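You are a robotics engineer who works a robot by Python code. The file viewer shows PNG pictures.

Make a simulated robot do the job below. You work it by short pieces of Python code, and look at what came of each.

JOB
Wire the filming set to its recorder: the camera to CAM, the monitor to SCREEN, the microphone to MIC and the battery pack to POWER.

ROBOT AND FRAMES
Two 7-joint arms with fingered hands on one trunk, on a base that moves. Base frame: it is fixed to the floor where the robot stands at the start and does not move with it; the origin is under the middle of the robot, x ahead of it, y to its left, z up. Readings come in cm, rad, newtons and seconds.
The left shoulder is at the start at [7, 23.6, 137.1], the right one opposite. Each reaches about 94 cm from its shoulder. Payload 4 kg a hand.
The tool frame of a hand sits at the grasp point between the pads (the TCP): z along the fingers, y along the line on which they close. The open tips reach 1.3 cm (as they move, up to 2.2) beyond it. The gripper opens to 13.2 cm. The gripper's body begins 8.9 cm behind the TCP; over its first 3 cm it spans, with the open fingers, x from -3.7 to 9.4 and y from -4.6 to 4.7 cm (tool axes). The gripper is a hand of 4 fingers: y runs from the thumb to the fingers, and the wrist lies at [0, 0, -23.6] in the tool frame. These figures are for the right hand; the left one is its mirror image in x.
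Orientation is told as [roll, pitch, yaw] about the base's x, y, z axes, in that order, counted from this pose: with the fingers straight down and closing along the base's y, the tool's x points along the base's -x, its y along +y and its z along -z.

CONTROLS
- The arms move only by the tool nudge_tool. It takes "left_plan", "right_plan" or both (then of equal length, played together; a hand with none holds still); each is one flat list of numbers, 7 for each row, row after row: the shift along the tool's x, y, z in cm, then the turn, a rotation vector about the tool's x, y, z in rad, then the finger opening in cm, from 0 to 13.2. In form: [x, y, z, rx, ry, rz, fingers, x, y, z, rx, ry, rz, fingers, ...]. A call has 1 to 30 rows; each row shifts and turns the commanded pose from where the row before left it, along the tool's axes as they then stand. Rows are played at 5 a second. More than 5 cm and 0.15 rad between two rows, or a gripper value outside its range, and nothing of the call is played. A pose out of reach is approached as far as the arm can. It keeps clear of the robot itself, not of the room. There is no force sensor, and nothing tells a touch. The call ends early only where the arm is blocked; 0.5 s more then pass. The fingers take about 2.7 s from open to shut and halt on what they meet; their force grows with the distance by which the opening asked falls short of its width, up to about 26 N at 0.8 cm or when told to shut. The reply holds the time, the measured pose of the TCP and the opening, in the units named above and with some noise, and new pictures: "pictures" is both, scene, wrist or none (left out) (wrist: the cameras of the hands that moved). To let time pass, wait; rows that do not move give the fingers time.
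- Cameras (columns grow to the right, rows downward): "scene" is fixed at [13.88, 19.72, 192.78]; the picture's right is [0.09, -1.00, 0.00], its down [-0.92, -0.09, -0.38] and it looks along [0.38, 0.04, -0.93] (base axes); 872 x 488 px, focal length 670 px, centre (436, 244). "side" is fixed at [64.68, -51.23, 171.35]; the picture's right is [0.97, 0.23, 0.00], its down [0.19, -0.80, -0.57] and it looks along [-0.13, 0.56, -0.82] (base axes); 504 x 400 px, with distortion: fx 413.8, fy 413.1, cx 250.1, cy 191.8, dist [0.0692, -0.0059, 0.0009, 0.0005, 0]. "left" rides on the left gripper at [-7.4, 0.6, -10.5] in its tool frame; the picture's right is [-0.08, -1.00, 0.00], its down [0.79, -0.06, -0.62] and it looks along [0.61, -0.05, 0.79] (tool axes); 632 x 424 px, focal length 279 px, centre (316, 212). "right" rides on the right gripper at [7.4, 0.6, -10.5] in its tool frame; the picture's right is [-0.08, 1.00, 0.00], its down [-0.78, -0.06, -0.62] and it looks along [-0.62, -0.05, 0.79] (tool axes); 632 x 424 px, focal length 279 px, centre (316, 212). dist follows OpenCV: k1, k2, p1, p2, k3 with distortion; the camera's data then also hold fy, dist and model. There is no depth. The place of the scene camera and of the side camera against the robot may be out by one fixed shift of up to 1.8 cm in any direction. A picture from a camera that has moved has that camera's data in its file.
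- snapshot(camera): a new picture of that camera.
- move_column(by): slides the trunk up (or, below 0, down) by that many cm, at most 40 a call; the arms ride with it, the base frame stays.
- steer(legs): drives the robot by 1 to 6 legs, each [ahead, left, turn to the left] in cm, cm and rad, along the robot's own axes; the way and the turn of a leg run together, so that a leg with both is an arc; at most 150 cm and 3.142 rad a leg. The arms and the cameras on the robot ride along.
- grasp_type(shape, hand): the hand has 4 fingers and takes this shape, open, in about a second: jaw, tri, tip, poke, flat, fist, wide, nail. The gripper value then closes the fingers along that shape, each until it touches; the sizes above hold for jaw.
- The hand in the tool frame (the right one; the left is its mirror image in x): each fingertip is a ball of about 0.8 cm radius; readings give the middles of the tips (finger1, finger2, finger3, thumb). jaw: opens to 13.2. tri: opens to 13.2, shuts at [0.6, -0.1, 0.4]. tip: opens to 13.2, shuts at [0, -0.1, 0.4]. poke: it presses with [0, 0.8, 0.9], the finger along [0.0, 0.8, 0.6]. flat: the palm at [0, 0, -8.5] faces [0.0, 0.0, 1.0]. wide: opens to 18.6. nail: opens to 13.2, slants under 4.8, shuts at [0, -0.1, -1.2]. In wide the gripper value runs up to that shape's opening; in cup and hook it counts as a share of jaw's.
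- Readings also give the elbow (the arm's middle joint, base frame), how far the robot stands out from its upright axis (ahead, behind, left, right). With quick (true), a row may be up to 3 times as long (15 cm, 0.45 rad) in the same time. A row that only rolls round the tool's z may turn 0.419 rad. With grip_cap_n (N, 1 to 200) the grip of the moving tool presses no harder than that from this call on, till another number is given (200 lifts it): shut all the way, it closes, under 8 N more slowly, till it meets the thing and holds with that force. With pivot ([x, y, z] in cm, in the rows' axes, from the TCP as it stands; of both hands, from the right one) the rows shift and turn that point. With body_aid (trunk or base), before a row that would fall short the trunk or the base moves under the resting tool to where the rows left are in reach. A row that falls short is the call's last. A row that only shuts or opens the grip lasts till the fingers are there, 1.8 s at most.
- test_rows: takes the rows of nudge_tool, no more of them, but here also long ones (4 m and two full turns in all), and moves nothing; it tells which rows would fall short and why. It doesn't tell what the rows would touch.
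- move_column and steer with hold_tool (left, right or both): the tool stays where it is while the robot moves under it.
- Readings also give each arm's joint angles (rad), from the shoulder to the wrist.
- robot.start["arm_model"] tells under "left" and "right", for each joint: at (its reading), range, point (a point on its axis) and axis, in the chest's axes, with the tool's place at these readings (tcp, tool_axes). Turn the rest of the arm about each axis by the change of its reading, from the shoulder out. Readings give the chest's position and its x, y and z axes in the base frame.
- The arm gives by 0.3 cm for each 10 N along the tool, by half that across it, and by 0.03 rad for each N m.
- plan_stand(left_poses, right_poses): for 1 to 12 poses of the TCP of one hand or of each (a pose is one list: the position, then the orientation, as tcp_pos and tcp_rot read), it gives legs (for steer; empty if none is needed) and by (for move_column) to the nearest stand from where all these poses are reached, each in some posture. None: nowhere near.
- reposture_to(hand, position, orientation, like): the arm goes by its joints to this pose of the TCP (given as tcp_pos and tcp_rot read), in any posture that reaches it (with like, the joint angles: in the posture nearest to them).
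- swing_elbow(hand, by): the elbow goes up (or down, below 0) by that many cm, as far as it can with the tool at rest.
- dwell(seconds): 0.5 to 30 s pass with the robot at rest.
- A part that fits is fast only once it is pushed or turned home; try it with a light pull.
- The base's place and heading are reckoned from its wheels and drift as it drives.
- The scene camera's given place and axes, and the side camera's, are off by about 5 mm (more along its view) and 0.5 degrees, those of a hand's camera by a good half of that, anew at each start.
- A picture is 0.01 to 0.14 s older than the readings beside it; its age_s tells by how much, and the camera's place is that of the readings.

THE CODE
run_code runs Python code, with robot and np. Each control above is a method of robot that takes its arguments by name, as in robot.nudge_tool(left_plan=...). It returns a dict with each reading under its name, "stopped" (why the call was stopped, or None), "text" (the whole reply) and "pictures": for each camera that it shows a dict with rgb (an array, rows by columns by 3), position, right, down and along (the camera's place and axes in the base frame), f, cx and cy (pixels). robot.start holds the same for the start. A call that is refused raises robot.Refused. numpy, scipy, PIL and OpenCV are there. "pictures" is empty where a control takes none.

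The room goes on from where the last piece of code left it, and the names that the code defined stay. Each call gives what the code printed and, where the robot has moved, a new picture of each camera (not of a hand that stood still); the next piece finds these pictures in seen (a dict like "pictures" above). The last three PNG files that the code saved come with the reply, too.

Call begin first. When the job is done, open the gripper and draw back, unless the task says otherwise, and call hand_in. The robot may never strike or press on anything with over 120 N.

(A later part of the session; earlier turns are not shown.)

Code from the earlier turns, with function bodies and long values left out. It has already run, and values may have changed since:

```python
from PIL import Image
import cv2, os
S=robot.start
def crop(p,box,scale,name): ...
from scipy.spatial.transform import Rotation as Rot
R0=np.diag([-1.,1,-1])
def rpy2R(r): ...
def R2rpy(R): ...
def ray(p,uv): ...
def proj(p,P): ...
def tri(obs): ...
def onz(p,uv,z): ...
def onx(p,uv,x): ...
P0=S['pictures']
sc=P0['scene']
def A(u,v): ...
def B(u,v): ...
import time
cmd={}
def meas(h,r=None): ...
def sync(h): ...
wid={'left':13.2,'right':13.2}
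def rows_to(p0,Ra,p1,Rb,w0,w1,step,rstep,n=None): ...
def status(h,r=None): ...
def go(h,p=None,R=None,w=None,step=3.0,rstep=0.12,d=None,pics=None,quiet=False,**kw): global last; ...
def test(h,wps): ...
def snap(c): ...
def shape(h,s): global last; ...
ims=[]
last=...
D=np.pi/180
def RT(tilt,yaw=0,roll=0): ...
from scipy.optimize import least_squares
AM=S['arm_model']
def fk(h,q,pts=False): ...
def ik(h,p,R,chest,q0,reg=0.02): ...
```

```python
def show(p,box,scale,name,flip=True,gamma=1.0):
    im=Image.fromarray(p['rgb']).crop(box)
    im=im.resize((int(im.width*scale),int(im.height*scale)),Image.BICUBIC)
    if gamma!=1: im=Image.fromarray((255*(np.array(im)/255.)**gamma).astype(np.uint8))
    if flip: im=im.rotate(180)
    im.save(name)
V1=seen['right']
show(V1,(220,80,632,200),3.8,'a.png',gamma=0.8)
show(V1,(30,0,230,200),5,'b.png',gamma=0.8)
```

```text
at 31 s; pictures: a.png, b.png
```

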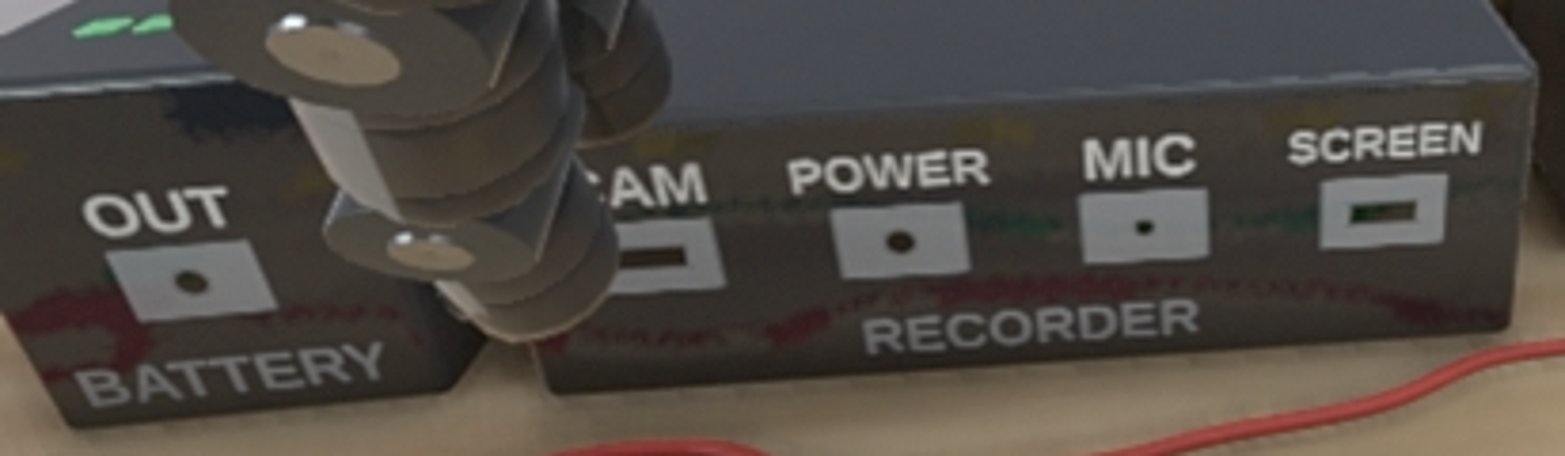

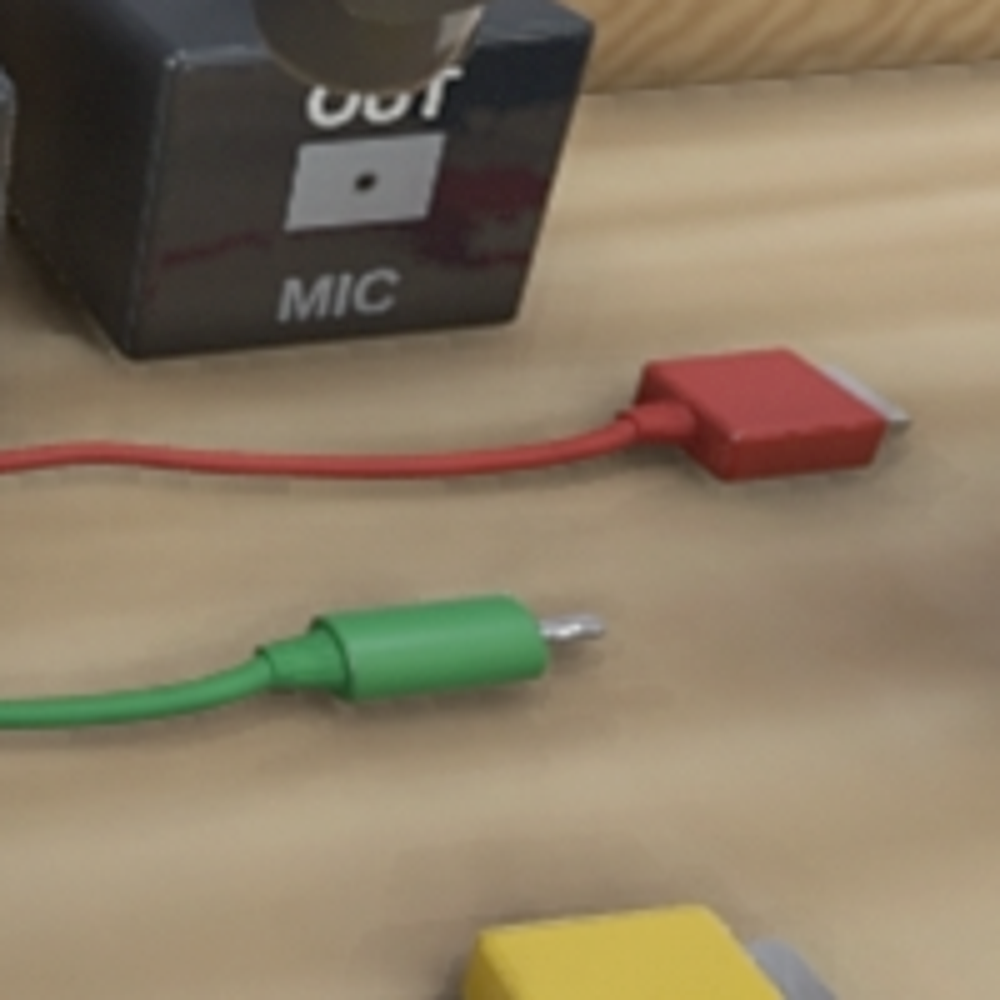

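```python
def Rx(a): return Rot.from_euler('x',a*D).as_matrix()
def Ry(a): return Rot.from_euler('y',a*D).as_matrix()
def Rz(a): return Rot.from_euler('z',a*D).as_matrix()
def RG(head,tilt=32,side=1,roll=0,skew=0):
    # side=+1: fingers on the left of the plug's direction
    return Rz(head)@Rz(side*skew)@Rx(side*roll)@Ry(-tilt)@R0@(np.eye(3) if side>0 else Rz(180))
go('right',(42,5,112),RT(20))
PL={'redL':((62.8,47,86),RG(90)),'greenL':((58.7,56,86),RG(90)),'blueL':((47.6,17,86),RG(90)),'SCR':((64.5,15.4,89.5),RG(0)),'CAM':((64.5,31.7,89.5),RG(0)),'bat':((64.5,41.5,89.5),RG(0)),'cam':((41,46.8,89.5),RG(0)),
    'cam2':((41,46.8,89.5),RG(0,side=-1)),'bat2':((64.5,41.5,89.5),RG(0,side=-1)),'yelR':((55.5,8,86),RG(-90,side=-1)),'mic':((66.5,4.4,89.5),RG(0))}
PR={'greenR':((60.8,7.6,86),RG(-90,side=-1)),'blueR':((50,-31,86),RG(-90,side=-1)),'mic':((66.5,4.4,89.5),RG(0,side=-1)),'mic1':((66.5,4.4,89.5),RG(0)),'mon':((50,-9.3,89.5),RG(0,side=-1)),'mon1':((50,-9.3,89.5),RG(0)),'SCR':((64.5,15.4,89.5),RG(0)),'SCR4':((64.5,15.4,89.5),RG(0,side=-1)),'POW':((64.5,26,89.5),RG(0)),'blueL':((47.6,17,86),RG(90))}
chest=np.array([8.5,6,137.])
for h,PP,q0s in (('left',PL,[np.array(last['left_joint angles']),np.array([1.3,0.4,1.2,1.4,0,0,0])]),('right',PR,[np.array([1.3,0.4,-1.2,1.4,0,0,0])])):
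    for n,(p,R) in PP.items():
        for q0 in q0s:
            q,e=ik(h,np.array(p),R,chest,q0)
            print(h,n,round(e,3),q,fk(h,q,True)[2][3]+chest)
```

```text
right t 32.9 pos [ 41.93   4.71 112.08] rot [-0.001, -0.35, 0.005] w 13.16 err [-0.07 -0.29  0.08] rerr [-0.1 -0.1  0.3] elb [37.38, -19.96, 153.94] q [2.105, -0.012, -1.852, 2.107, -1.234, 0.014, 2.093]  
left redL 2.357 [-1.1   2.52  0.26  1.83 -0.69 -0.14 -0.59] [ 41.95  49.08 147.4 ]
left redL 0.0 [ 0.64 -0.35  0.61  1.2   1.38 -0.44  1.3 ] [ 36.96  19.13 111.93]
left greenL 1.759 [-1.1   2.52  0.08  1.79 -0.6  -0.15 -0.63] [ 41.71  49.51 147.18]
left greenL 0.0 [ 1.42 -0.35  2.18  1.51  0.4   0.12  0.4 ] [ 47.93  19.85 130.29]
left blueL 4.22 [-1.1   2.52  0.58  2.3  -0.79 -0.18 -0.16] [ 42.25  48.32 148.02]
left blueL 2.191 [ 1.   -0.35  2.52  0.08  1.42  1.6   2.03] [ 41.68  19.17 116.97]
left SCR 2.82 [-1.1   2.52  0.48  2.13 -0.28 -0.43 -2.04] [ 42.17  48.55 147.8 ]
left SCR 0.0 [ 0.04 -0.35 -0.28  1.75  1.06 -1.06  0.66] [ 19.58  16.65 104.92]
left CAM 1.288 [-1.1   2.52  0.24  2.02 -0.16 -0.44 -2.13] [ 41.93  49.11 147.38]
left CAM 0.0 [ 0.07 -0.35  0.21  1.87  0.67 -1.25  0.57] [ 20.52  18.08 104.54]
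left bat 0.732 [-1.1   2.52  0.05  1.92  0.   -0.38 -2.2 ] [ 41.66  49.59 147.15]
left bat 0.0 [ 0.21 -0.35  0.58  1.84  0.39 -1.34  0.53] [ 24.74  19.08 105.19]
left cam 0.151 [-1.1   2.13 -0.43  2.27  0.62 -0.63 -2.95] [ 31.84  59.49 142.46]
left cam 0.001 [ 1.56  0.39  2.5   2.23  1.36 -0.82 -2.78] [ 46.44  44.41 134.42]
left cam2 6.599 [-1.1   2.52 -0.36  2.46 -1.42 -1.96 -2.95] [ 40.92  50.61 146.99]
left cam2 0.0 [ 1.58  0.42  2.52  2.23  1.34 -0.81  0.35] [ 46.13  45.11 134.91]
left bat2 7.307 [-1.1   2.52 -0.1   2.46 -1.42 -1.94 -2.95] [ 41.41  49.97 147.03]
left bat2 0.0 [ 1.72 -0.2   2.52  1.82  0.62 -0.61  1.63] [ 49.49  24.42 139.82]
left yelR 3.154 [-1.1   2.52  0.4   2.13 -0.06  0.04 -0.32] [ 42.11  48.73 147.64]
left yelR 1.04 [ 1.48 -0.35  2.52  1.32  1.25 -0.13  0.47] [ 47.98  19.15 131.67]
left mic 4.202 [-1.1   2.52  0.6   2.15 -0.3  -0.37 -2.02] [ 42.26  48.28 148.06]
left mic 0.0 [ 0.19 -0.35 -0.54  1.47  1.11 -1.03  0.96] [ 23.88  15.94 106.12]
right greenR 0.9 [ 1.35 -0.35 -2.18  0.83 -1.42  0.01 -0.33] [ 45.71  -3.33 128.57]
right blueR 0.0 [ 1.49  0.55 -2.33  1.76 -1.34 -0.39 -0.25] [ 45.7  -33.81 132.55]
right mic 0.002 [ 1.66 -0.03 -2.4   1.6  -0.77 -0.49 -1.52] [ 49.81 -14.53 137.76]
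right mic1 0.002 [ 0.67  0.28 -1.03  1.57 -0.95 -1.27  0.39] [ 37.74 -24.68 111.44]
right mon 0.001 [ 1.51  0.46 -2.33  2.21 -0.97 -1.04 -1.5 ] [ 47.06 -31.01 132.84]
right mon1 0.004 [ 0.21  0.77 -0.88  2.22 -0.73 -1.34  0.24] [ 22.53 -40.24 111.45]
right SCR 0.0 [ 0.59  0.04 -1.09  1.45 -0.34 -1.42 -0.14] [ 35.75 -16.33 108.96]
right SCR4 0.0 [ 1.58 -0.29 -2.31  1.37 -0.92 -0.4  -1.43] [ 47.75  -5.64 135.28]
right POW 0.0 [ 0.71 -0.24 -1.2   1.08 -0.3  -1.36 -0.07] [ 37.64  -6.55 112.88]
right blueL 0.0 [ 1.21  0.31 -1.94  1.72 -0.58 -0.25 -0.37] [ 46.45 -25.57 123.94]
at 33 s; pictures: scene, right, side
```

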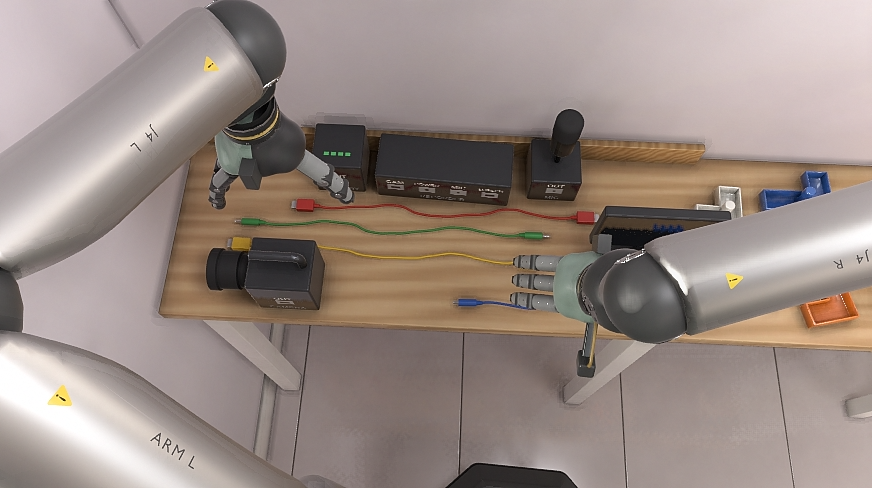

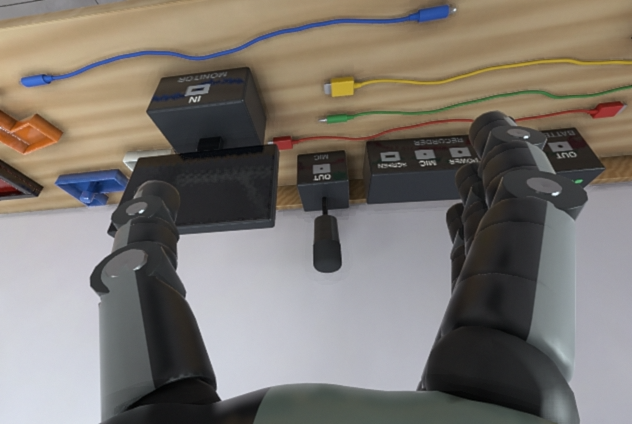

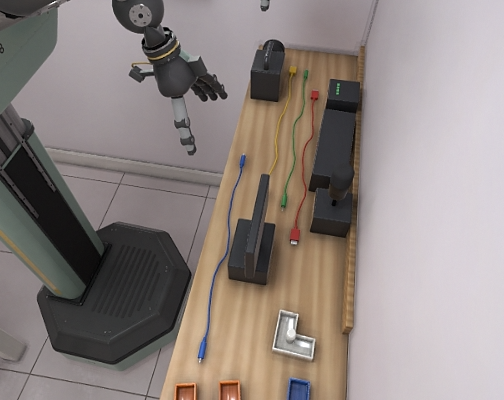

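```python
rng=np.random.default_rng(0)
def ikm(h,p,R,chest,head=0,n=6,elbz=112):
    rg=np.array(AM[h]['range']);lo,hi=rg[:,0],rg[:,1];best=None
    Rb=Rz(head);pl=Rb.T@(np.array(p)-chest);Rl=Rb.T@R
    def f(q):
        a,b,P=fk(h,q,True)
        m=np.minimum(q-lo,hi-q)
        return np.r_[(a-pl)*2,Rot.from_matrix(b@Rl.T).as_rotvec()*50,np.maximum(0,0.5-m)*1.0,max(0,elbz-(P[3][2]+chest[2]))*0.1,max(0,0.6-q[3])]
    sg=1 if h=='left' else -1
    for i in range(n):
        q0=np.array([rng.uniform(0.5,1.8),rng.uniform(0,0.8),sg*rng.uniform(0.8,2.3),1.4,rng.uniform(-1,1),rng.uniform(-1,1),rng.uniform(-2.5,2.5)])
        s=least_squares(f,q0,bounds=(lo,hi),max_nfev=40)
        if best is None or s.cost<best.cost: best=s
        if best.cost<0.02: break
    q=best.x
    return q,np.linalg.norm(best.fun[:6]),np.minimum(q-lo,hi-q).min(),Rb@fk(h,q,True)[2][3]+chest
t0=time.time()
PL['greenR']=((60.8,7.6,86),RG(-90,side=-1));PL['redR']=((65,-1.8,86),RG(-90,side=-1));PL['mic2']=((66.5,4.4,89.5),RG(0,side=-1));PL['SCR2']=((64.5,15.4,89.5),RG(0,side=-1));PL['CAM2']=((64.5,31.7,89.5),RG(0,side=-1));PL['mon2']=((50,-9.3,89.5),RG(0,side=-1))
PR['CAM']=((64.5,31.7,89.5),RG(0));PR['redL']=((62.8,47,86),RG(90));PR['greenL']=((58.7,56,86),RG(90));PR['bat']=((64.5,41.5,89.5),RG(0));PR['cam']=((41,46.8,89.5),RG(0))
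chest=np.array([8.5,10,132.])
for h,PP in (('left',PL),('right',PR)):
    for n,(p,R) in PP.items():
        q,e,m,el=ikm(h,p,R,chest,n=4)
        print(h,n,'err %.2f marg %.2f'%(e,m),q,el)
print(time.time()-t0)
```

```text
left redL err 3.54 marg 0.00 [ 1.72 -0.4   2.57  1.51  0.15  0.4   0.3 ] [ 47.74  21.38 134.46]
left greenL err 0.01 marg 0.00 [ 1.65 -0.4   2.38  1.67  0.26  0.17  0.28] [ 47.98  21.8  132.43]
left blueL err 22.64 marg 0.00 [ 1.01 -0.4   2.57  0.03  1.47  1.67  2.11] [ 41.46  21.4  112.67]
left SCR err 27.07 marg 0.00 [ 2.97  2.57  2.57  2.21  0.08 -0.99  2.28] [ 12.54  50.9  102.03]
left CAM err 5.45 marg 0.00 [-1.15  2.57  0.44  2.04 -0.38 -0.52 -1.98] [ 43.49  51.16 141.74]
left bat err 0.02 marg 0.00 [ 1.81 -0.4   2.44  1.95  0.68 -0.6  -1.4 ] [ 47.47  21.66 137.53]
left cam err 0.12 marg 0.00 [ 1.29 -0.4   2.57  2.45 -1.07 -1.71  0.18] [ 45.72  21.39 120.53]
left cam2 err 0.02 marg 0.00 [ 1.84  0.55  2.57  2.45  1.16 -0.79  0.19] [ 43.48  52.95 137.25]
left bat2 err 0.02 marg 0.00 [ 1.81 -0.4   2.44  1.95  0.68 -0.6   1.74] [ 47.47  21.66 137.52]
left yelR err 0.02 marg 0.00 [ 0.09 -0.4  -0.13  1.73  0.67 -1.85  2.66] [ 21.29  19.46 100.71]
left mic err 27.32 marg 0.00 [ 1.32 -0.4   2.13  0.03  1.1   0.64  0.1 ] [ 46.71  22.26 122.49]
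left greenR err 0.00 marg 0.50 [ 1.1   0.47 -1.46  1.48 -0.97 -0.05 -0.72] [ 44.12  46.39 117.81]
left redR err 0.01 marg 0.38 [ 1.05  0.14 -1.27  1.07 -1.09 -0.14 -0.88] [ 45.8   35.23 115.67]
left mic2 err 28.03 marg 0.00 [ 1.3  -0.4   2.35  0.03  0.94  0.84  3.  ] [ 46.12  21.87 121.11]
left SCR2 err 0.18 marg 0.00 [ 0.47  0.18 -0.58  1.73 -1.47 -1.47  0.49] [ 33.12  37.78 102.56]
left CAM2 err 0.01 marg 0.30 [ 0.69  0.82 -0.93  1.93 -1.16 -0.94  0.58] [ 32.76  57.11 113.62]
left mon2 err 7.43 marg 0.00 [ 0.09 -0.4  -1.17  1.48  1.47 -0.99 -1.97] [ 19.18  17.19 101.46]
right greenR err 2.60 marg 0.00 [ 1.48 -0.4  -2.32  0.86 -1.47  0.23 -0.32] [ 45.84   1.98 127.14]
right blueR err 0.01 marg 0.09 [ 1.64  0.69 -2.36  1.88 -1.38 -0.37 -0.31] [ 43.45 -34.01 131.68]
right mic err 0.00 marg 0.47 [ 1.58  0.27 -2.08  1.74 -0.99 -0.62 -1.72] [ 49.29 -20.42 130.97]
right mic1 err 0.01 marg 0.47 [ 1.57  0.28 -2.07  1.74 -1.   -0.63  1.41] [ 49.25 -20.59 130.69]
right mon err 0.01 marg 0.16 [ 1.49  0.75 -2.13  2.36 -1.1  -1.02 -1.66] [ 42.   -35.56 128.17]
right mon1 err 0.01 marg 0.16 [ 1.49  0.75 -2.13  2.36 -1.1  -1.02  1.48] [ 42.01 -35.55 128.18]
right SCR err 0.01 marg 0.34 [ 1.58 -0.06 -2.08  1.56 -1.09 -0.54  1.63] [ 49.62  -9.   130.94]
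right SCR4 err 0.01 marg 0.34 [ 1.58 -0.06 -2.08  1.56 -1.09 -0.54 -1.52] [ 49.62  -9.01 130.93]
right POW err 0.01 marg 0.21 [ 0.84 -0.19 -1.1   1.19 -1.12 -1.38  0.65] [ 41.08  -4.43 110.7 ]
right blueL err 0.00 marg 0.52 [ 1.41  0.41 -2.05  1.91 -0.53 -0.21 -0.26] [ 47.43 -24.9  125.32]
right CAM err 0.01 marg 0.09 [ 0.84 -0.31 -1.14  1.04 -0.78 -1.39  0.35] [ 39.91  -0.24 111.57]
right redL err 9.23 marg 0.00 [ 1.19 -0.4  -1.72  0.65 -0.69  0.06 -0.54] [ 43.48   2.73 120.22]
right greenL err 18.36 marg 0.00 [ 1.01 -0.4  -1.5   0.78 -0.64 -0.23 -0.72] [ 41.28   2.76 115.94]
right bat err 8.50 marg 0.00 [ 0.79 -0.4  -1.23  0.97 -0.27 -1.3  -0.04] [ 37.68   2.6  111.06]
right cam err 12.02 marg 0.00 [ 0.55 -0.4  -1.58  1.36  0.   -1.6   0.01] [ 31.22   2.78 105.87]
18.373125553131104
at 33 s; pictures: none, as the robot has not moved
```

```python
def ikm(h,p,R,chest,head=0,n=6,elbz=112,ymax=58):
    rg=np.array(AM[h]['range']);lo,hi=rg[:,0],rg[:,1];best=None
    Rb=Rz(head);pl=Rb.T@(np.array(p)-chest);Rl=Rb.T@R
    def f(q):
        a,b,P=fk(h,q,True)
        m=np.minimum(q-lo,hi-q);el=Rb@P[3]+chest
        return np.r_[(a-pl)*2,Rot.from_matrix(b@Rl.T).as_rotvec()*50,np.maximum(0,0.5-m)*1.0,max(0,elbz-el[2])*0.1,max(0,0.6-q[3]),max(0,el[1]-ymax)*0.2]
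    for i in range(n):
        q0=np.array([rng.uniform(0.5,1.8),rng.uniform(0,0.8),-rng.uniform(0.8,2.3),1.4,rng.uniform(-1,0),rng.uniform(-1,0),rng.uniform(-2.5,2.5)])
        s=least_squares(f,q0,bounds=(lo,hi),max_nfev=40)
        if best is None or s.cost<best.cost: best=s
        if best.cost<0.02: break
    q=best.x
    return q,np.linalg.norm(best.fun[:6]),np.minimum(q-lo,hi-q).min(),Rb@fk(h,q,True)[2][3]+chest
for chest in (np.array([8.5,5,134.]),):
  for h,PP in (('left',PL),):
    for n,(p,R) in PP.items():
        q,e,m,el=ikm(h,p,R,chest,n=4)
        print(h,n,'err %.2f marg %.2f'%(e,m),q,el)
```

```text
left redL err 0.01 marg 0.17 [ 1.51  0.54 -2.24  1.32 -1.3  -0.26 -0.7 ] [ 45.99  44.13 130.52]
left greenL err 0.01 marg 0.21 [ 1.5   0.81 -2.19  1.43 -1.26 -0.39 -0.86] [ 40.75  51.73 130.58]
left blueL err 0.01 marg 0.13 [ 1.59 -0.17 -2.35  1.65 -1.34  0.09  0.21] [ 49.01  20.44 132.55]
left SCR err 0.00 marg 0.50 [ 1.46  0.47 -2.    1.84 -0.97 -0.75 -1.88] [ 47.02  41.59 129.43]
left CAM err 0.00 marg 0.50 [ 1.48  0.95 -2.07  1.94 -0.64 -0.67 -2.39] [ 37.34  55.02 130.74]
left bat err 0.02 marg 0.34 [ 1.6   1.14 -2.22  1.88 -0.48 -0.49 -2.62] [ 31.83  58.94 132.69]
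left cam err 0.05 marg 0.00 [-0.97  2.16 -0.59  2.32  0.69 -0.6  -3.  ] [ 31.2   58.25 142.09]
left cam2 err 0.17 marg 0.19 [-0.92  2.12 -0.6   2.33  0.64 -0.59  0.12] [ 29.75  59.   142.06]
left bat2 err 0.00 marg 0.59 [ 0.34  1.07 -0.59  1.85 -0.87 -0.68  0.13] [ 23.73  58.   117.82]
left yelR err 0.00 marg 0.66 [ 1.31  0.64 -1.91  1.73 -0.63  0.02 -0.57] [ 43.49  46.73 125.56]
left mic err 0.00 marg 0.46 [ 1.53  0.09 -2.08  1.59 -1.   -0.6  -1.67] [ 49.84  28.9  131.35]
left greenR err 0.00 marg 0.74 [ 1.27  0.56 -1.79  1.52 -0.73  0.11 -0.66] [ 44.49  44.36 124.27]
left redR err 0.00 marg 0.60 [ 1.37  0.25 -1.97  1.25 -0.6   0.23 -0.49] [ 48.55  34.09 126.1 ]
left mic2 err 0.00 marg 0.46 [ 1.53  0.09 -2.08  1.59 -1.   -0.6   1.48] [ 49.84  28.91 131.35]
left SCR2 err 0.00 marg 0.50 [ 1.46  0.47 -2.    1.84 -0.97 -0.75  1.26] [ 47.01  41.61 129.43]
left CAM2 err 0.00 marg 0.58 [ 1.17  1.01 -1.66  1.93 -0.76 -0.73  0.62] [ 34.39  56.22 125.79]
left mon2 err 0.02 marg 0.22 [ 0.73 -0.06 -1.76  1.65  1.07 -1.78 -0.87] [ 37.84  23.32 108.14]
at 33 s; pictures: none, as the robot has not moved
```

```python
for uv in [(266,450),(277,360)]: print(onz(sc,uv,0))
for uv in [(262,150),(283,360)]: print(onz(P0['left'],uv,0))
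last=robot.steer(legs=[[5,-9,0]]); sync('left');sync('right'); print(last['text'])
```

```text
[27.03 68.09  0.  ]
[52.06 69.68  0.  ]
[-9.01 64.53  0.  ]
[-239.9    52.65    0.  ]
time_s: 34.7
left_tcp_pos: [53.05, 32.52, 119.84]
left_tcp_rot: [0.0, 0.004, 0.0]
left_width: 13.18
left_shape: jaw
left_fingertips: [[-2.36, 7.4, 0.42], [0.01, 7.32, 0.49], [2.34, 7.42, 0.48], [0.05, -7.62, 0.37]]
left_joint angles: [-0.391, 2.365, 0.264, 1.881, -1.075, 0.602, -2.405]
left_elbow: [24.47, 38.41, 159.18]
right_tcp_pos: [47.05, -4.38, 111.89]
right_tcp_rot: [0.0, -0.348, 0.003]
right_width: 13.16
right_shape: jaw
right_fingertips: [[2.34, 7.46, 0.45], [0.0, 7.37, 0.43], [-2.32, 7.39, 0.59], [-0.03, -7.64, 0.28]]
right_joint angles: [2.105, -0.014, -1.852, 2.107, -1.234, 0.016, 2.094]
right_elbow: [42.49, -28.95, 153.89]
trunk travel left (down, up): [-85.0, 9.0]
robot x, y, heading: [5.21, -9.32, 0.001]
stands out: [58.1, 28.8, 55.5, 29.9]
chest position: [5.74, -9.02, 137.04]
chest axes: [[1.0, -0.0001, -0.0043], [0.0001, 1.0, 0.0004], [0.0043, -0.0004, 1.0]]
at 35 s; pictures: scene, right, left, side
```

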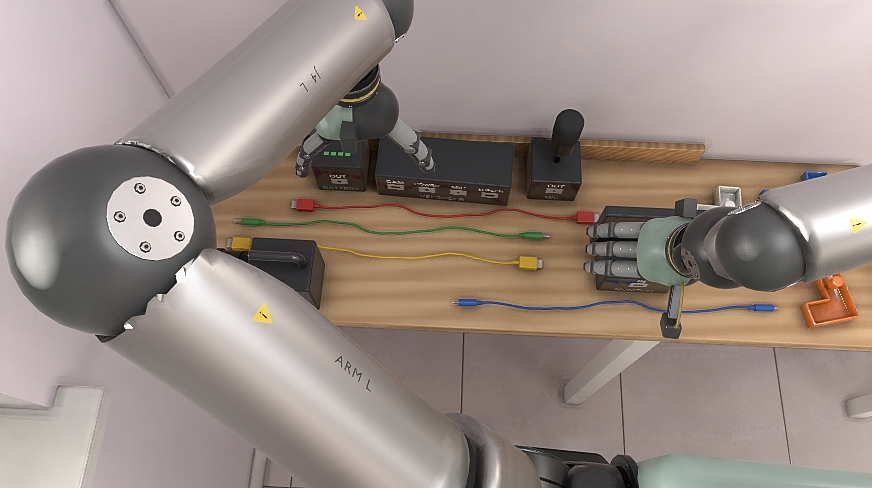

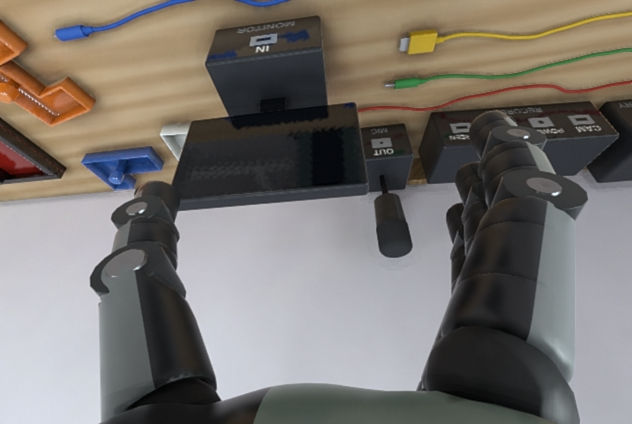

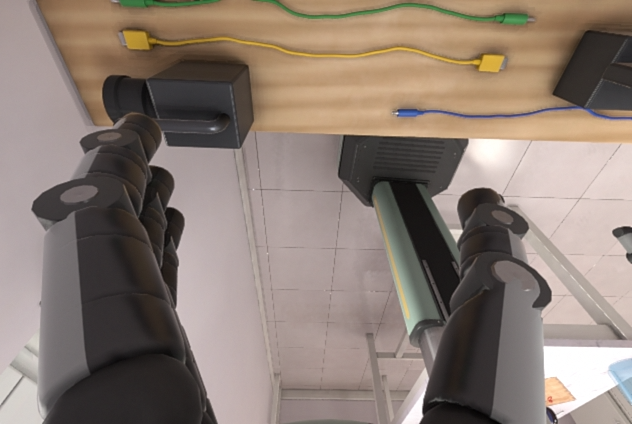

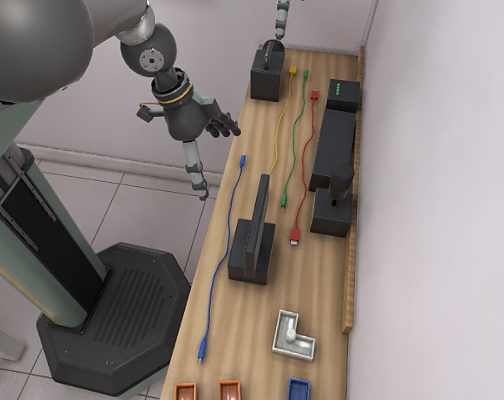

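```python
def chest_now(): return np.array(last['chest position'])
go('left',(48,30,120))
ch=chest_now()
for tp,TR in (((50,26,118),RG(0,15)),((50,26,118),RG(45,15))):
    q1,e,m,el=ikm('left',tp,TR,ch); print(q1,e,m,el)
    q0=np.array(last['left_joint angles'])
    for s in np.linspace(0,1,9):
        a,b,P=fk('left',q0+(q1-q0)*s,True);print(' ',a+ch,P[3]+ch,P[5]+ch)
```

```text
left t 36.4 pos [ 47.78  30.04 120.2 ] rot [-0.002, 0.002, 0.002] w 13.18 err [-0.22  0.04  0.2 ] rerr [-0.1 -0.1  0.1] elb [20.88, 39.79, 159.33] q [-0.246, 2.302, 0.257, 2.1, -1.115, 0.562, -2.288]  
[ 2.48  1.22 -2.23  2.27 -1.41  0.14 -2.15] 0.010174173338310158 0.05935716582089223 [ 22.27  46.46 147.32]
  [ 47.5   29.9  120.58] [ 20.72  40.   159.54] [ 47.42  29.87 144.22]
  [ 44.84  35.98 121.22] [ 13.28  43.52 156.76] [ 42.42  37.1  144.71]
  [ 42.82  37.78 119.17] [  8.57  46.29 151.51] [ 38.69  41.09 142.21]
  [ 42.66  35.87 116.22] [  7.29  48.23 145.49] [ 37.54  41.74 138.54]
  [ 44.04  31.64 114.04] [  9.2   49.3  140.49] [ 38.75  39.6  135.65]
  [ 45.92  26.93 113.27] [ 13.24  49.55 137.92] [ 41.05  35.71 134.67]
  [ 47.57  23.6  113.74] [ 17.82  49.07 138.44] [ 43.08  31.36 135.61]
  [ 48.93  23.08 115.2 ] [ 21.28  48.   141.89] [ 44.09  27.8  137.86]
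  [ 50.  26. 118.] [ 22.27  46.46 147.32] [ 43.89  25.99 140.83]
[ 2.5   0.97 -2.33  2.25 -1.41  0.16 -1.24] 0.008994502975493356 0.059560074249744854 [ 26.65  41.98 153.23]
  [ 47.5   29.9  120.58] [ 20.72  40.   159.54] [ 47.42  29.87 144.22]
  [ 44.66  35.58 120.32] [ 13.33  44.14 155.81] [ 42.42  37.5  143.77]
  [ 42.9   36.1  117.32] [  9.38  47.17 149.59] [ 39.27  41.01 140.16]
  [ 43.22  32.44 113.97] [  9.52  48.98 143.07] [ 39.19  40.4  135.86]
  [ 44.73  26.65 111.96] [ 13.17  49.54 138.44] [ 41.37  36.61 133.14]
  [ 46.19  21.28 111.5 ] [ 18.71  48.94 137.2 ] [ 44.04  31.2  132.85]
  [ 47.34  18.63 112.08] [ 24.03  47.34 139.84] [ 45.8   25.96 134.51]
  [ 48.64  20.14 113.85] [ 27.14  44.96 145.68] [ 46.29  22.45 137.25]
  [ 50.  26. 118.] [ 26.65  41.98 153.23] [ 45.68  21.67 140.83]
at 36 s; pictures: scene, left, side
```

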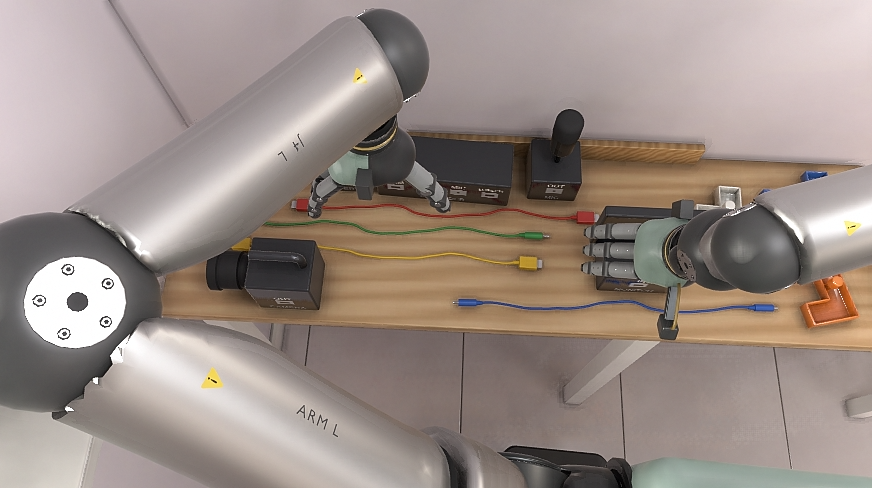

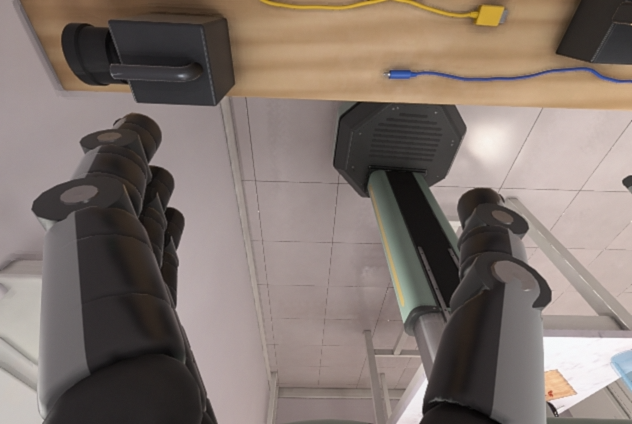

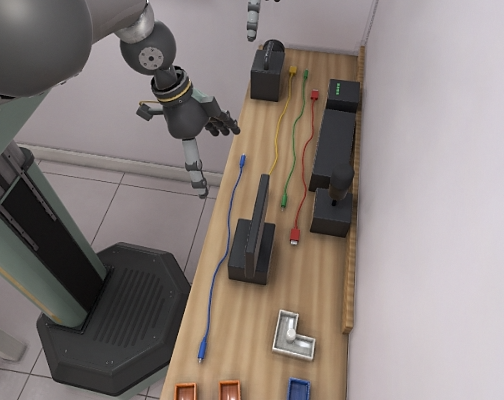

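```python
def repost(h,p,R,like=None):
    global last
    a=dict(hand=h,position=[float(x) for x in p],orientation=[float(x) for x in R2rpy(R)])
    if like is not None: a['like']=[float(x) for x in like]
    last=robot.reposture_to(**a); cmd[h]=(np.array(p,float),R); status(h)
repost('left',(50,26,118),RG(0,15),[2.48,1.22,-2.23,2.27,-1.41,0.14,-2.15])
print(last['stands out'],last['chest position'])
```

```text
left t 43.5 pos [ 50.13  26.04 117.99] rot [0.0, -0.258, 0.001] w 13.18 err [ 0.13  0.04 -0.01] rerr [-0.   0.2  0.1] elb [22.22, 46.63, 146.23] q [2.412, 1.237, -2.122, 2.279, -1.456, 0.136, -2.142]  
[51.5, 28.8, 63.4, 29.6] [5.46, -8.66, 137.09]
at 43 s; pictures: scene, left, side
```

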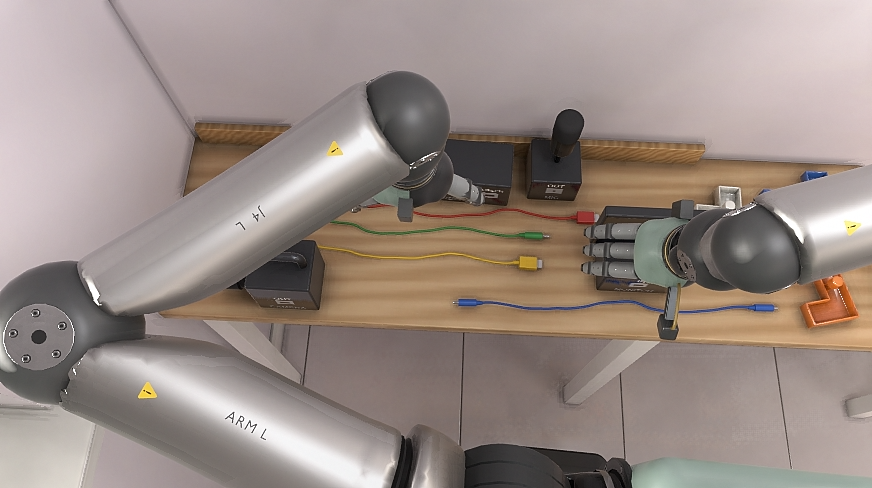

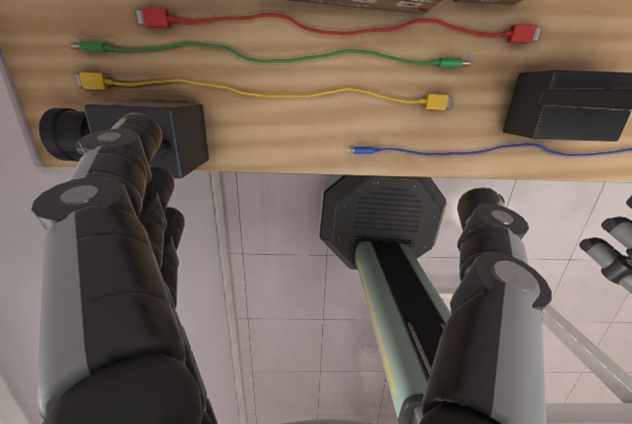

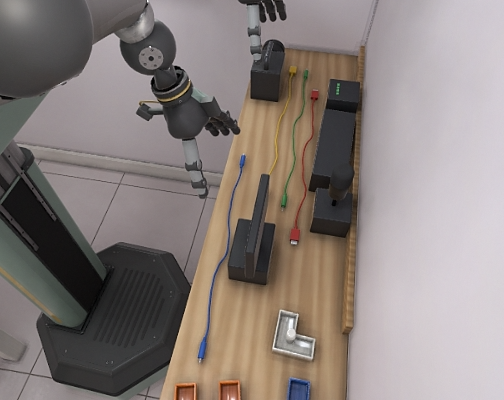

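```python
last=robot.steer(legs=[[2.5,8.5,0]]); sync('left');sync('right'); print(last['robot x, y, heading'],last['chest position']); status('left')
test('left',[((52,30,112),RG(0,0)@Rz(-90)),((52,30,104),RG(0,25,-1))])
print(R2rpy(RG(0,0)@Rz(-90)))
```

```text
[7.64, -0.26, 0.0] [8.02, 0.27, 137.01]
left t 45.2 pos [ 52.59  34.85 117.85] rot [-0.002, -0.258, 0.001] w 13.18 err [0. 0. 0.] rerr [0. 0. 0.] elb [25.43, 55.08, 146.39] q [2.412, 1.237, -2.122, 2.281, -1.456, 0.136, -2.14]  
8 every row is in reach
left fingertips at the last pose, as now bent (base frame): [[50.1, 22.5, 102.6], [52.1, 22.5, 103.6], [54.2, 22.5, 104.6], [52.1, 37.5, 103.7]]
[0.   0.   1.57]
at 45 s; pictures: scene, right, left, side
```

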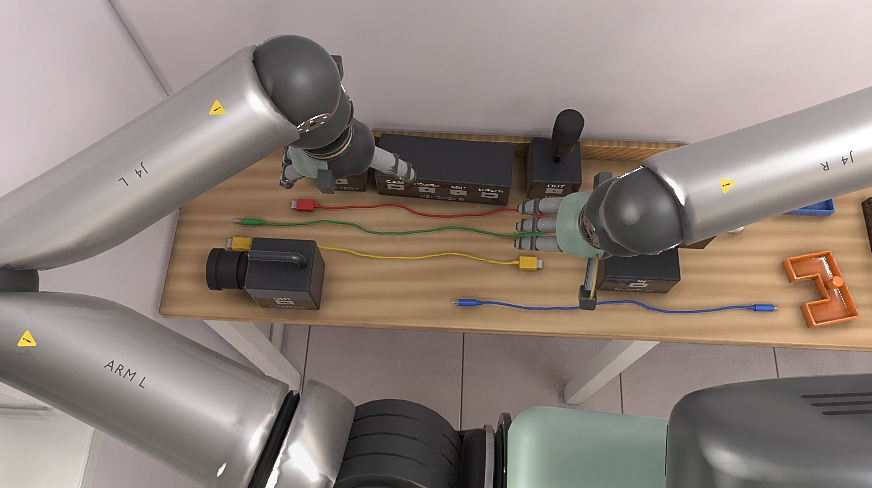

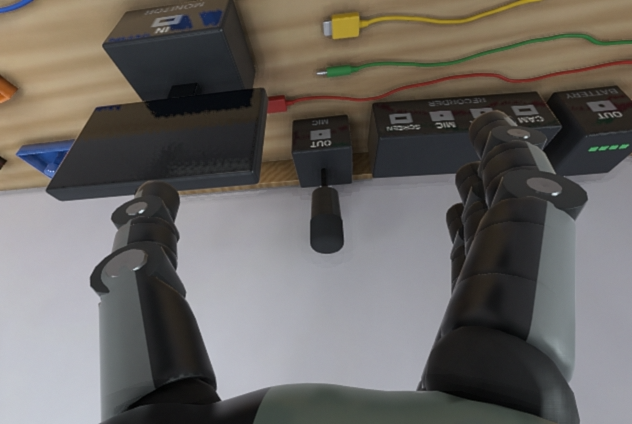

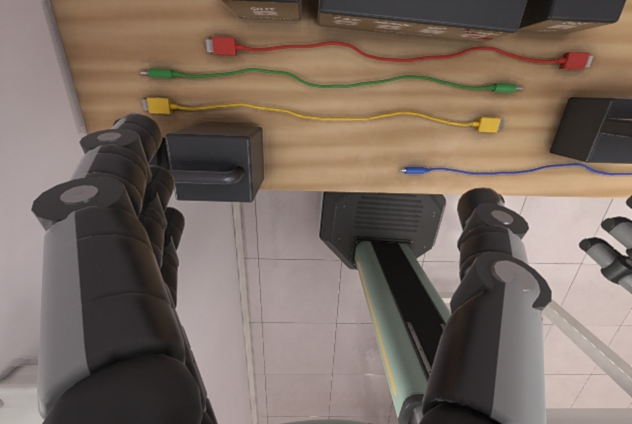

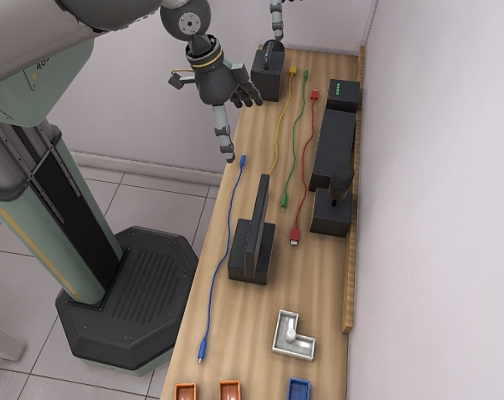

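```python
views=[]
def view(h,tag=''):
    global last
    last=robot.dwell(seconds=0.5)
    p=dict(snap(h)); p['hand']=h; p['tag']=tag; p['tcp']=meas(h); views.append(p); return p
def sheet(ps,name,cols=2):
    ims=[p['rgb'] for p in ps]
    while len(ims)%cols: ims.append(np.zeros_like(ims[0]))
    Image.fromarray(np.vstack([np.hstack(ims[i:i+cols]) for i in range(0,len(ims),cols)])).save(name)
go('right',(44,-8,114))
go('left',(52,30,112),RG(0,0)@Rz(-90))
go('left',(54,29,102),RG(0,20,-1)); view('left')
go('left',(60,29,92),RG(0,32,-1)); view('left')
go('left',(60,19,92),RG(0,32,-1)); view('left')
go('left',(60,18,93),RG(-25,25,-1)); view('left')
sheet(views,'a.png')
```

```text
right t 47.0 pos [ 44.59  -7.2  113.88] rot [-0.001, -0.349, 0.004] w 13.16 err [ 0.59  0.8  -0.12] rerr [ 0.1 -0.1 -0.1] elb [45.09, -31.76, 151.74] q [2.03, 0.311, -1.682, 2.519, -1.44, -0.003, 2.199]  
left t 50.9 pos [ 51.86  29.84 112.08] rot [-0.004, -0.003, 1.57] w 13.18 err [-0.14 -0.16  0.08] rerr [ 0.2 -0.2 -0. ] elb [32.69, 50.96, 148.64] q [2.211, 0.986, -2.162, 2.143, -1.354, 0.255, -0.489]  
left t 54.2 pos [ 53.91  28.88 102.12] rot [0.001, 0.354, -3.139] w 13.18 err [-0.09 -0.12  0.12] rerr [-0.1 -0.3  0.1] elb [31.73, 53.45, 140.91] q [1.88, 1.124, -2.135, 2.3, -1.107, -0.408, 1.087]  
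left t 55.9 pos [59.85 29.12 92.24] rot [-0.003, 0.556, -3.135] w 13.19 err [-0.15  0.12  0.24] rerr [0.1 0.1 0.5] elb [33.67, 52.59, 134.26] q [1.508, 1.07, -2.152, 2.063, -0.565, -0.726, 0.691]  
left t 58.3 pos [59.94 19.13 92.08] rot [-0.003, 0.559, -3.135] w 13.19 err [-0.06  0.13  0.08] rerr [ 0.1 -0.   0.5] elb [41.12, 45.44, 132.64] q [1.447, 0.77, -2.053, 2.042, -0.815, -0.845, 1.061]  
left t 60.1 pos [59.96 17.89 93.11] rot [-0.004, 0.437, 2.703] w 13.19 err [-0.04 -0.11  0.11] rerr [ 0.2 -0.1 -0. ] elb [39.56, 47.67, 134.95] q [1.585, 0.846, -2.105, 2.023, -0.714, -0.475, 0.555]
at 61 s; pictures: scene, right, left, side, a.png
```

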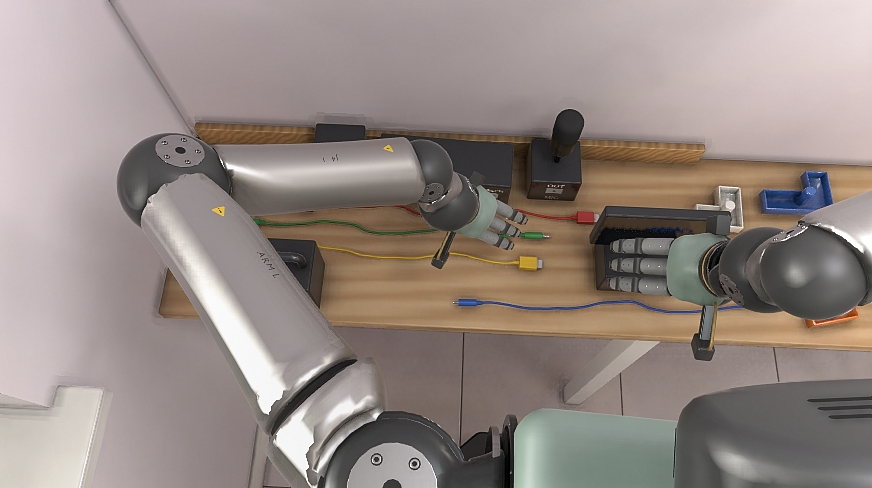

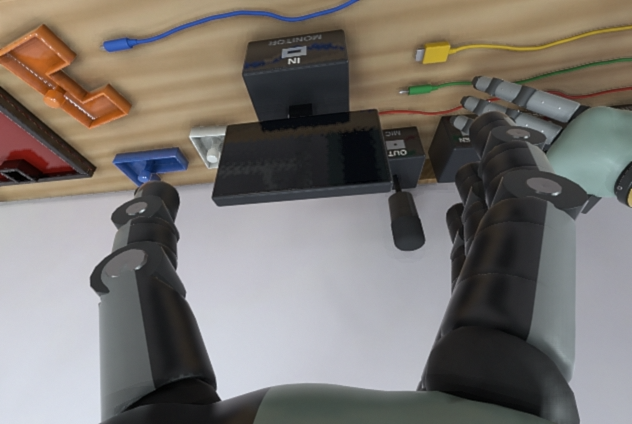

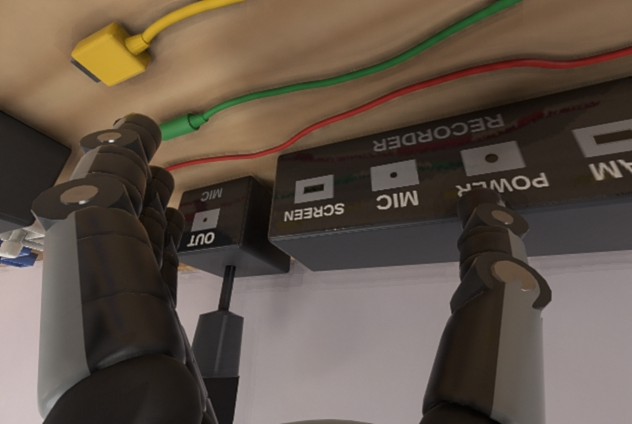

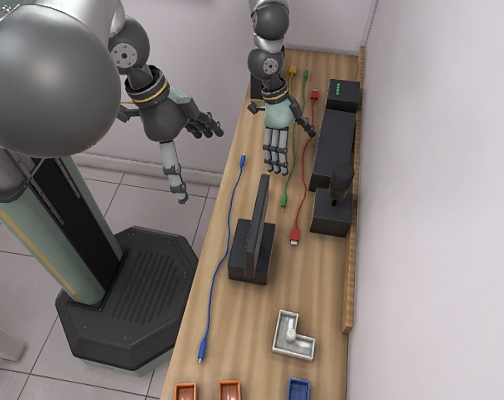

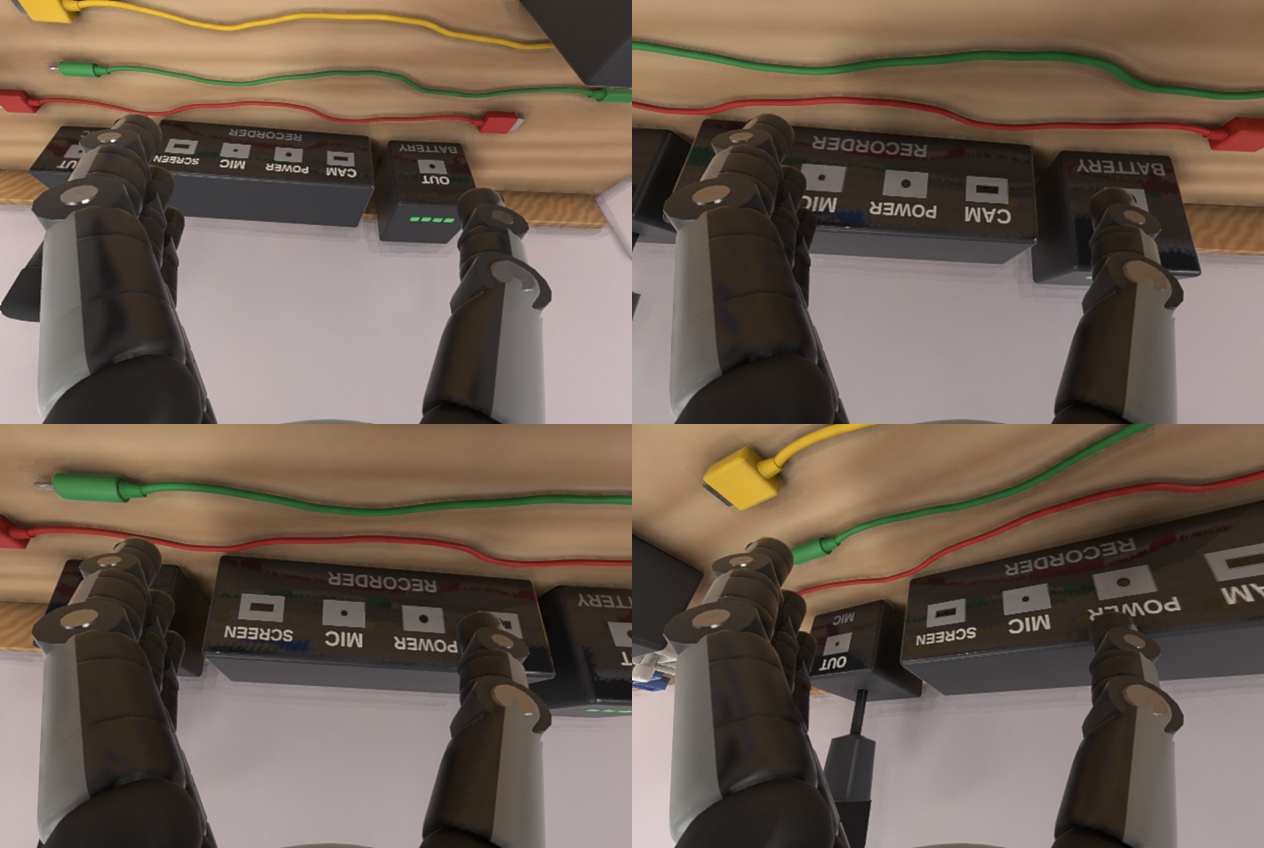

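```python
n0=len(views)
go('left',(60,27,95),RG(25,30,-1)); view('left')
go('left',(60,26,98),RG(0,25,-1,roll=20)); view('left')
go('left',(58,24,100),RG(0,5,-1)); view('left')
go('left',(61,13,95),RG(-10,20,-1)); view('left')
go('left',(59,24,93),RG(0,45,-1)); view('left')
go('left',(58,33,105),RG(10,15,-1)); view('left')
sheet(views[n0:],'a.png')
```

```text
left t 62.7 pos [60.05 27.06 95.09] rot [0.0, 0.527, -2.7] w 13.19 err [0.05 0.06 0.09] rerr [ 0.1 -0.2  0.3] elb [41.17, 45.46, 134.98] q [1.578, 0.784, -2.03, 2.056, -1.23, -0.73, 1.705]  
left t 64.7 pos [59.99 25.85 98.03] rot [0.38, 0.408, -2.982] w 13.19 err [-0.01 -0.15  0.03] rerr [0.1 0.  0.1] elb [28.91, 54.73, 135.33] q [1.562, 1.23, -1.984, 2.07, -0.632, -0.264, 0.747]  
left t 66.6 pos [ 57.99  23.95 100.14] rot [-0.005, 0.093, -3.139] w 13.19 err [-0.01 -0.05  0.14] rerr [ 0.3 -0.3  0.2] elb [40.48, 46.34, 140.54] q [1.756, 0.813, -1.99, 1.948, -1.223, -0.072, 1.11]  
left t 68.6 pos [61.01 12.98 95.06] rot [-0.006, 0.348, 2.972] w 13.19 err [ 0.01 -0.02  0.06] rerr [0.3 0.  0.4] elb [45.04, 40.08, 136.41] q [1.602, 0.586, -2.004, 1.936, -1.019, -0.44, 1.105]  
left t 71.1 pos [58.89 23.93 93.05] rot [0.0, 0.785, -3.138] w 13.19 err [-0.11 -0.07  0.05] rerr [-0.   0.   0.2] elb [34.07, 51.74, 131.43] q [1.391, 1.026, -2.25, 2.175, -0.003, -1.047, 0.337]  
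left t 73.5 pos [ 57.85  33.1  105.1 ] rot [0.002, 0.257, -2.962] w 13.19 err [-0.15  0.1   0.1 ] rerr [-0.2  0.3  0.3] elb [32.0, 53.06, 139.83] q [1.813, 1.119, -1.894, 2.091, -1.316, -0.195, 1.127]
at 74 s; pictures: scene, left, side, a.png
```

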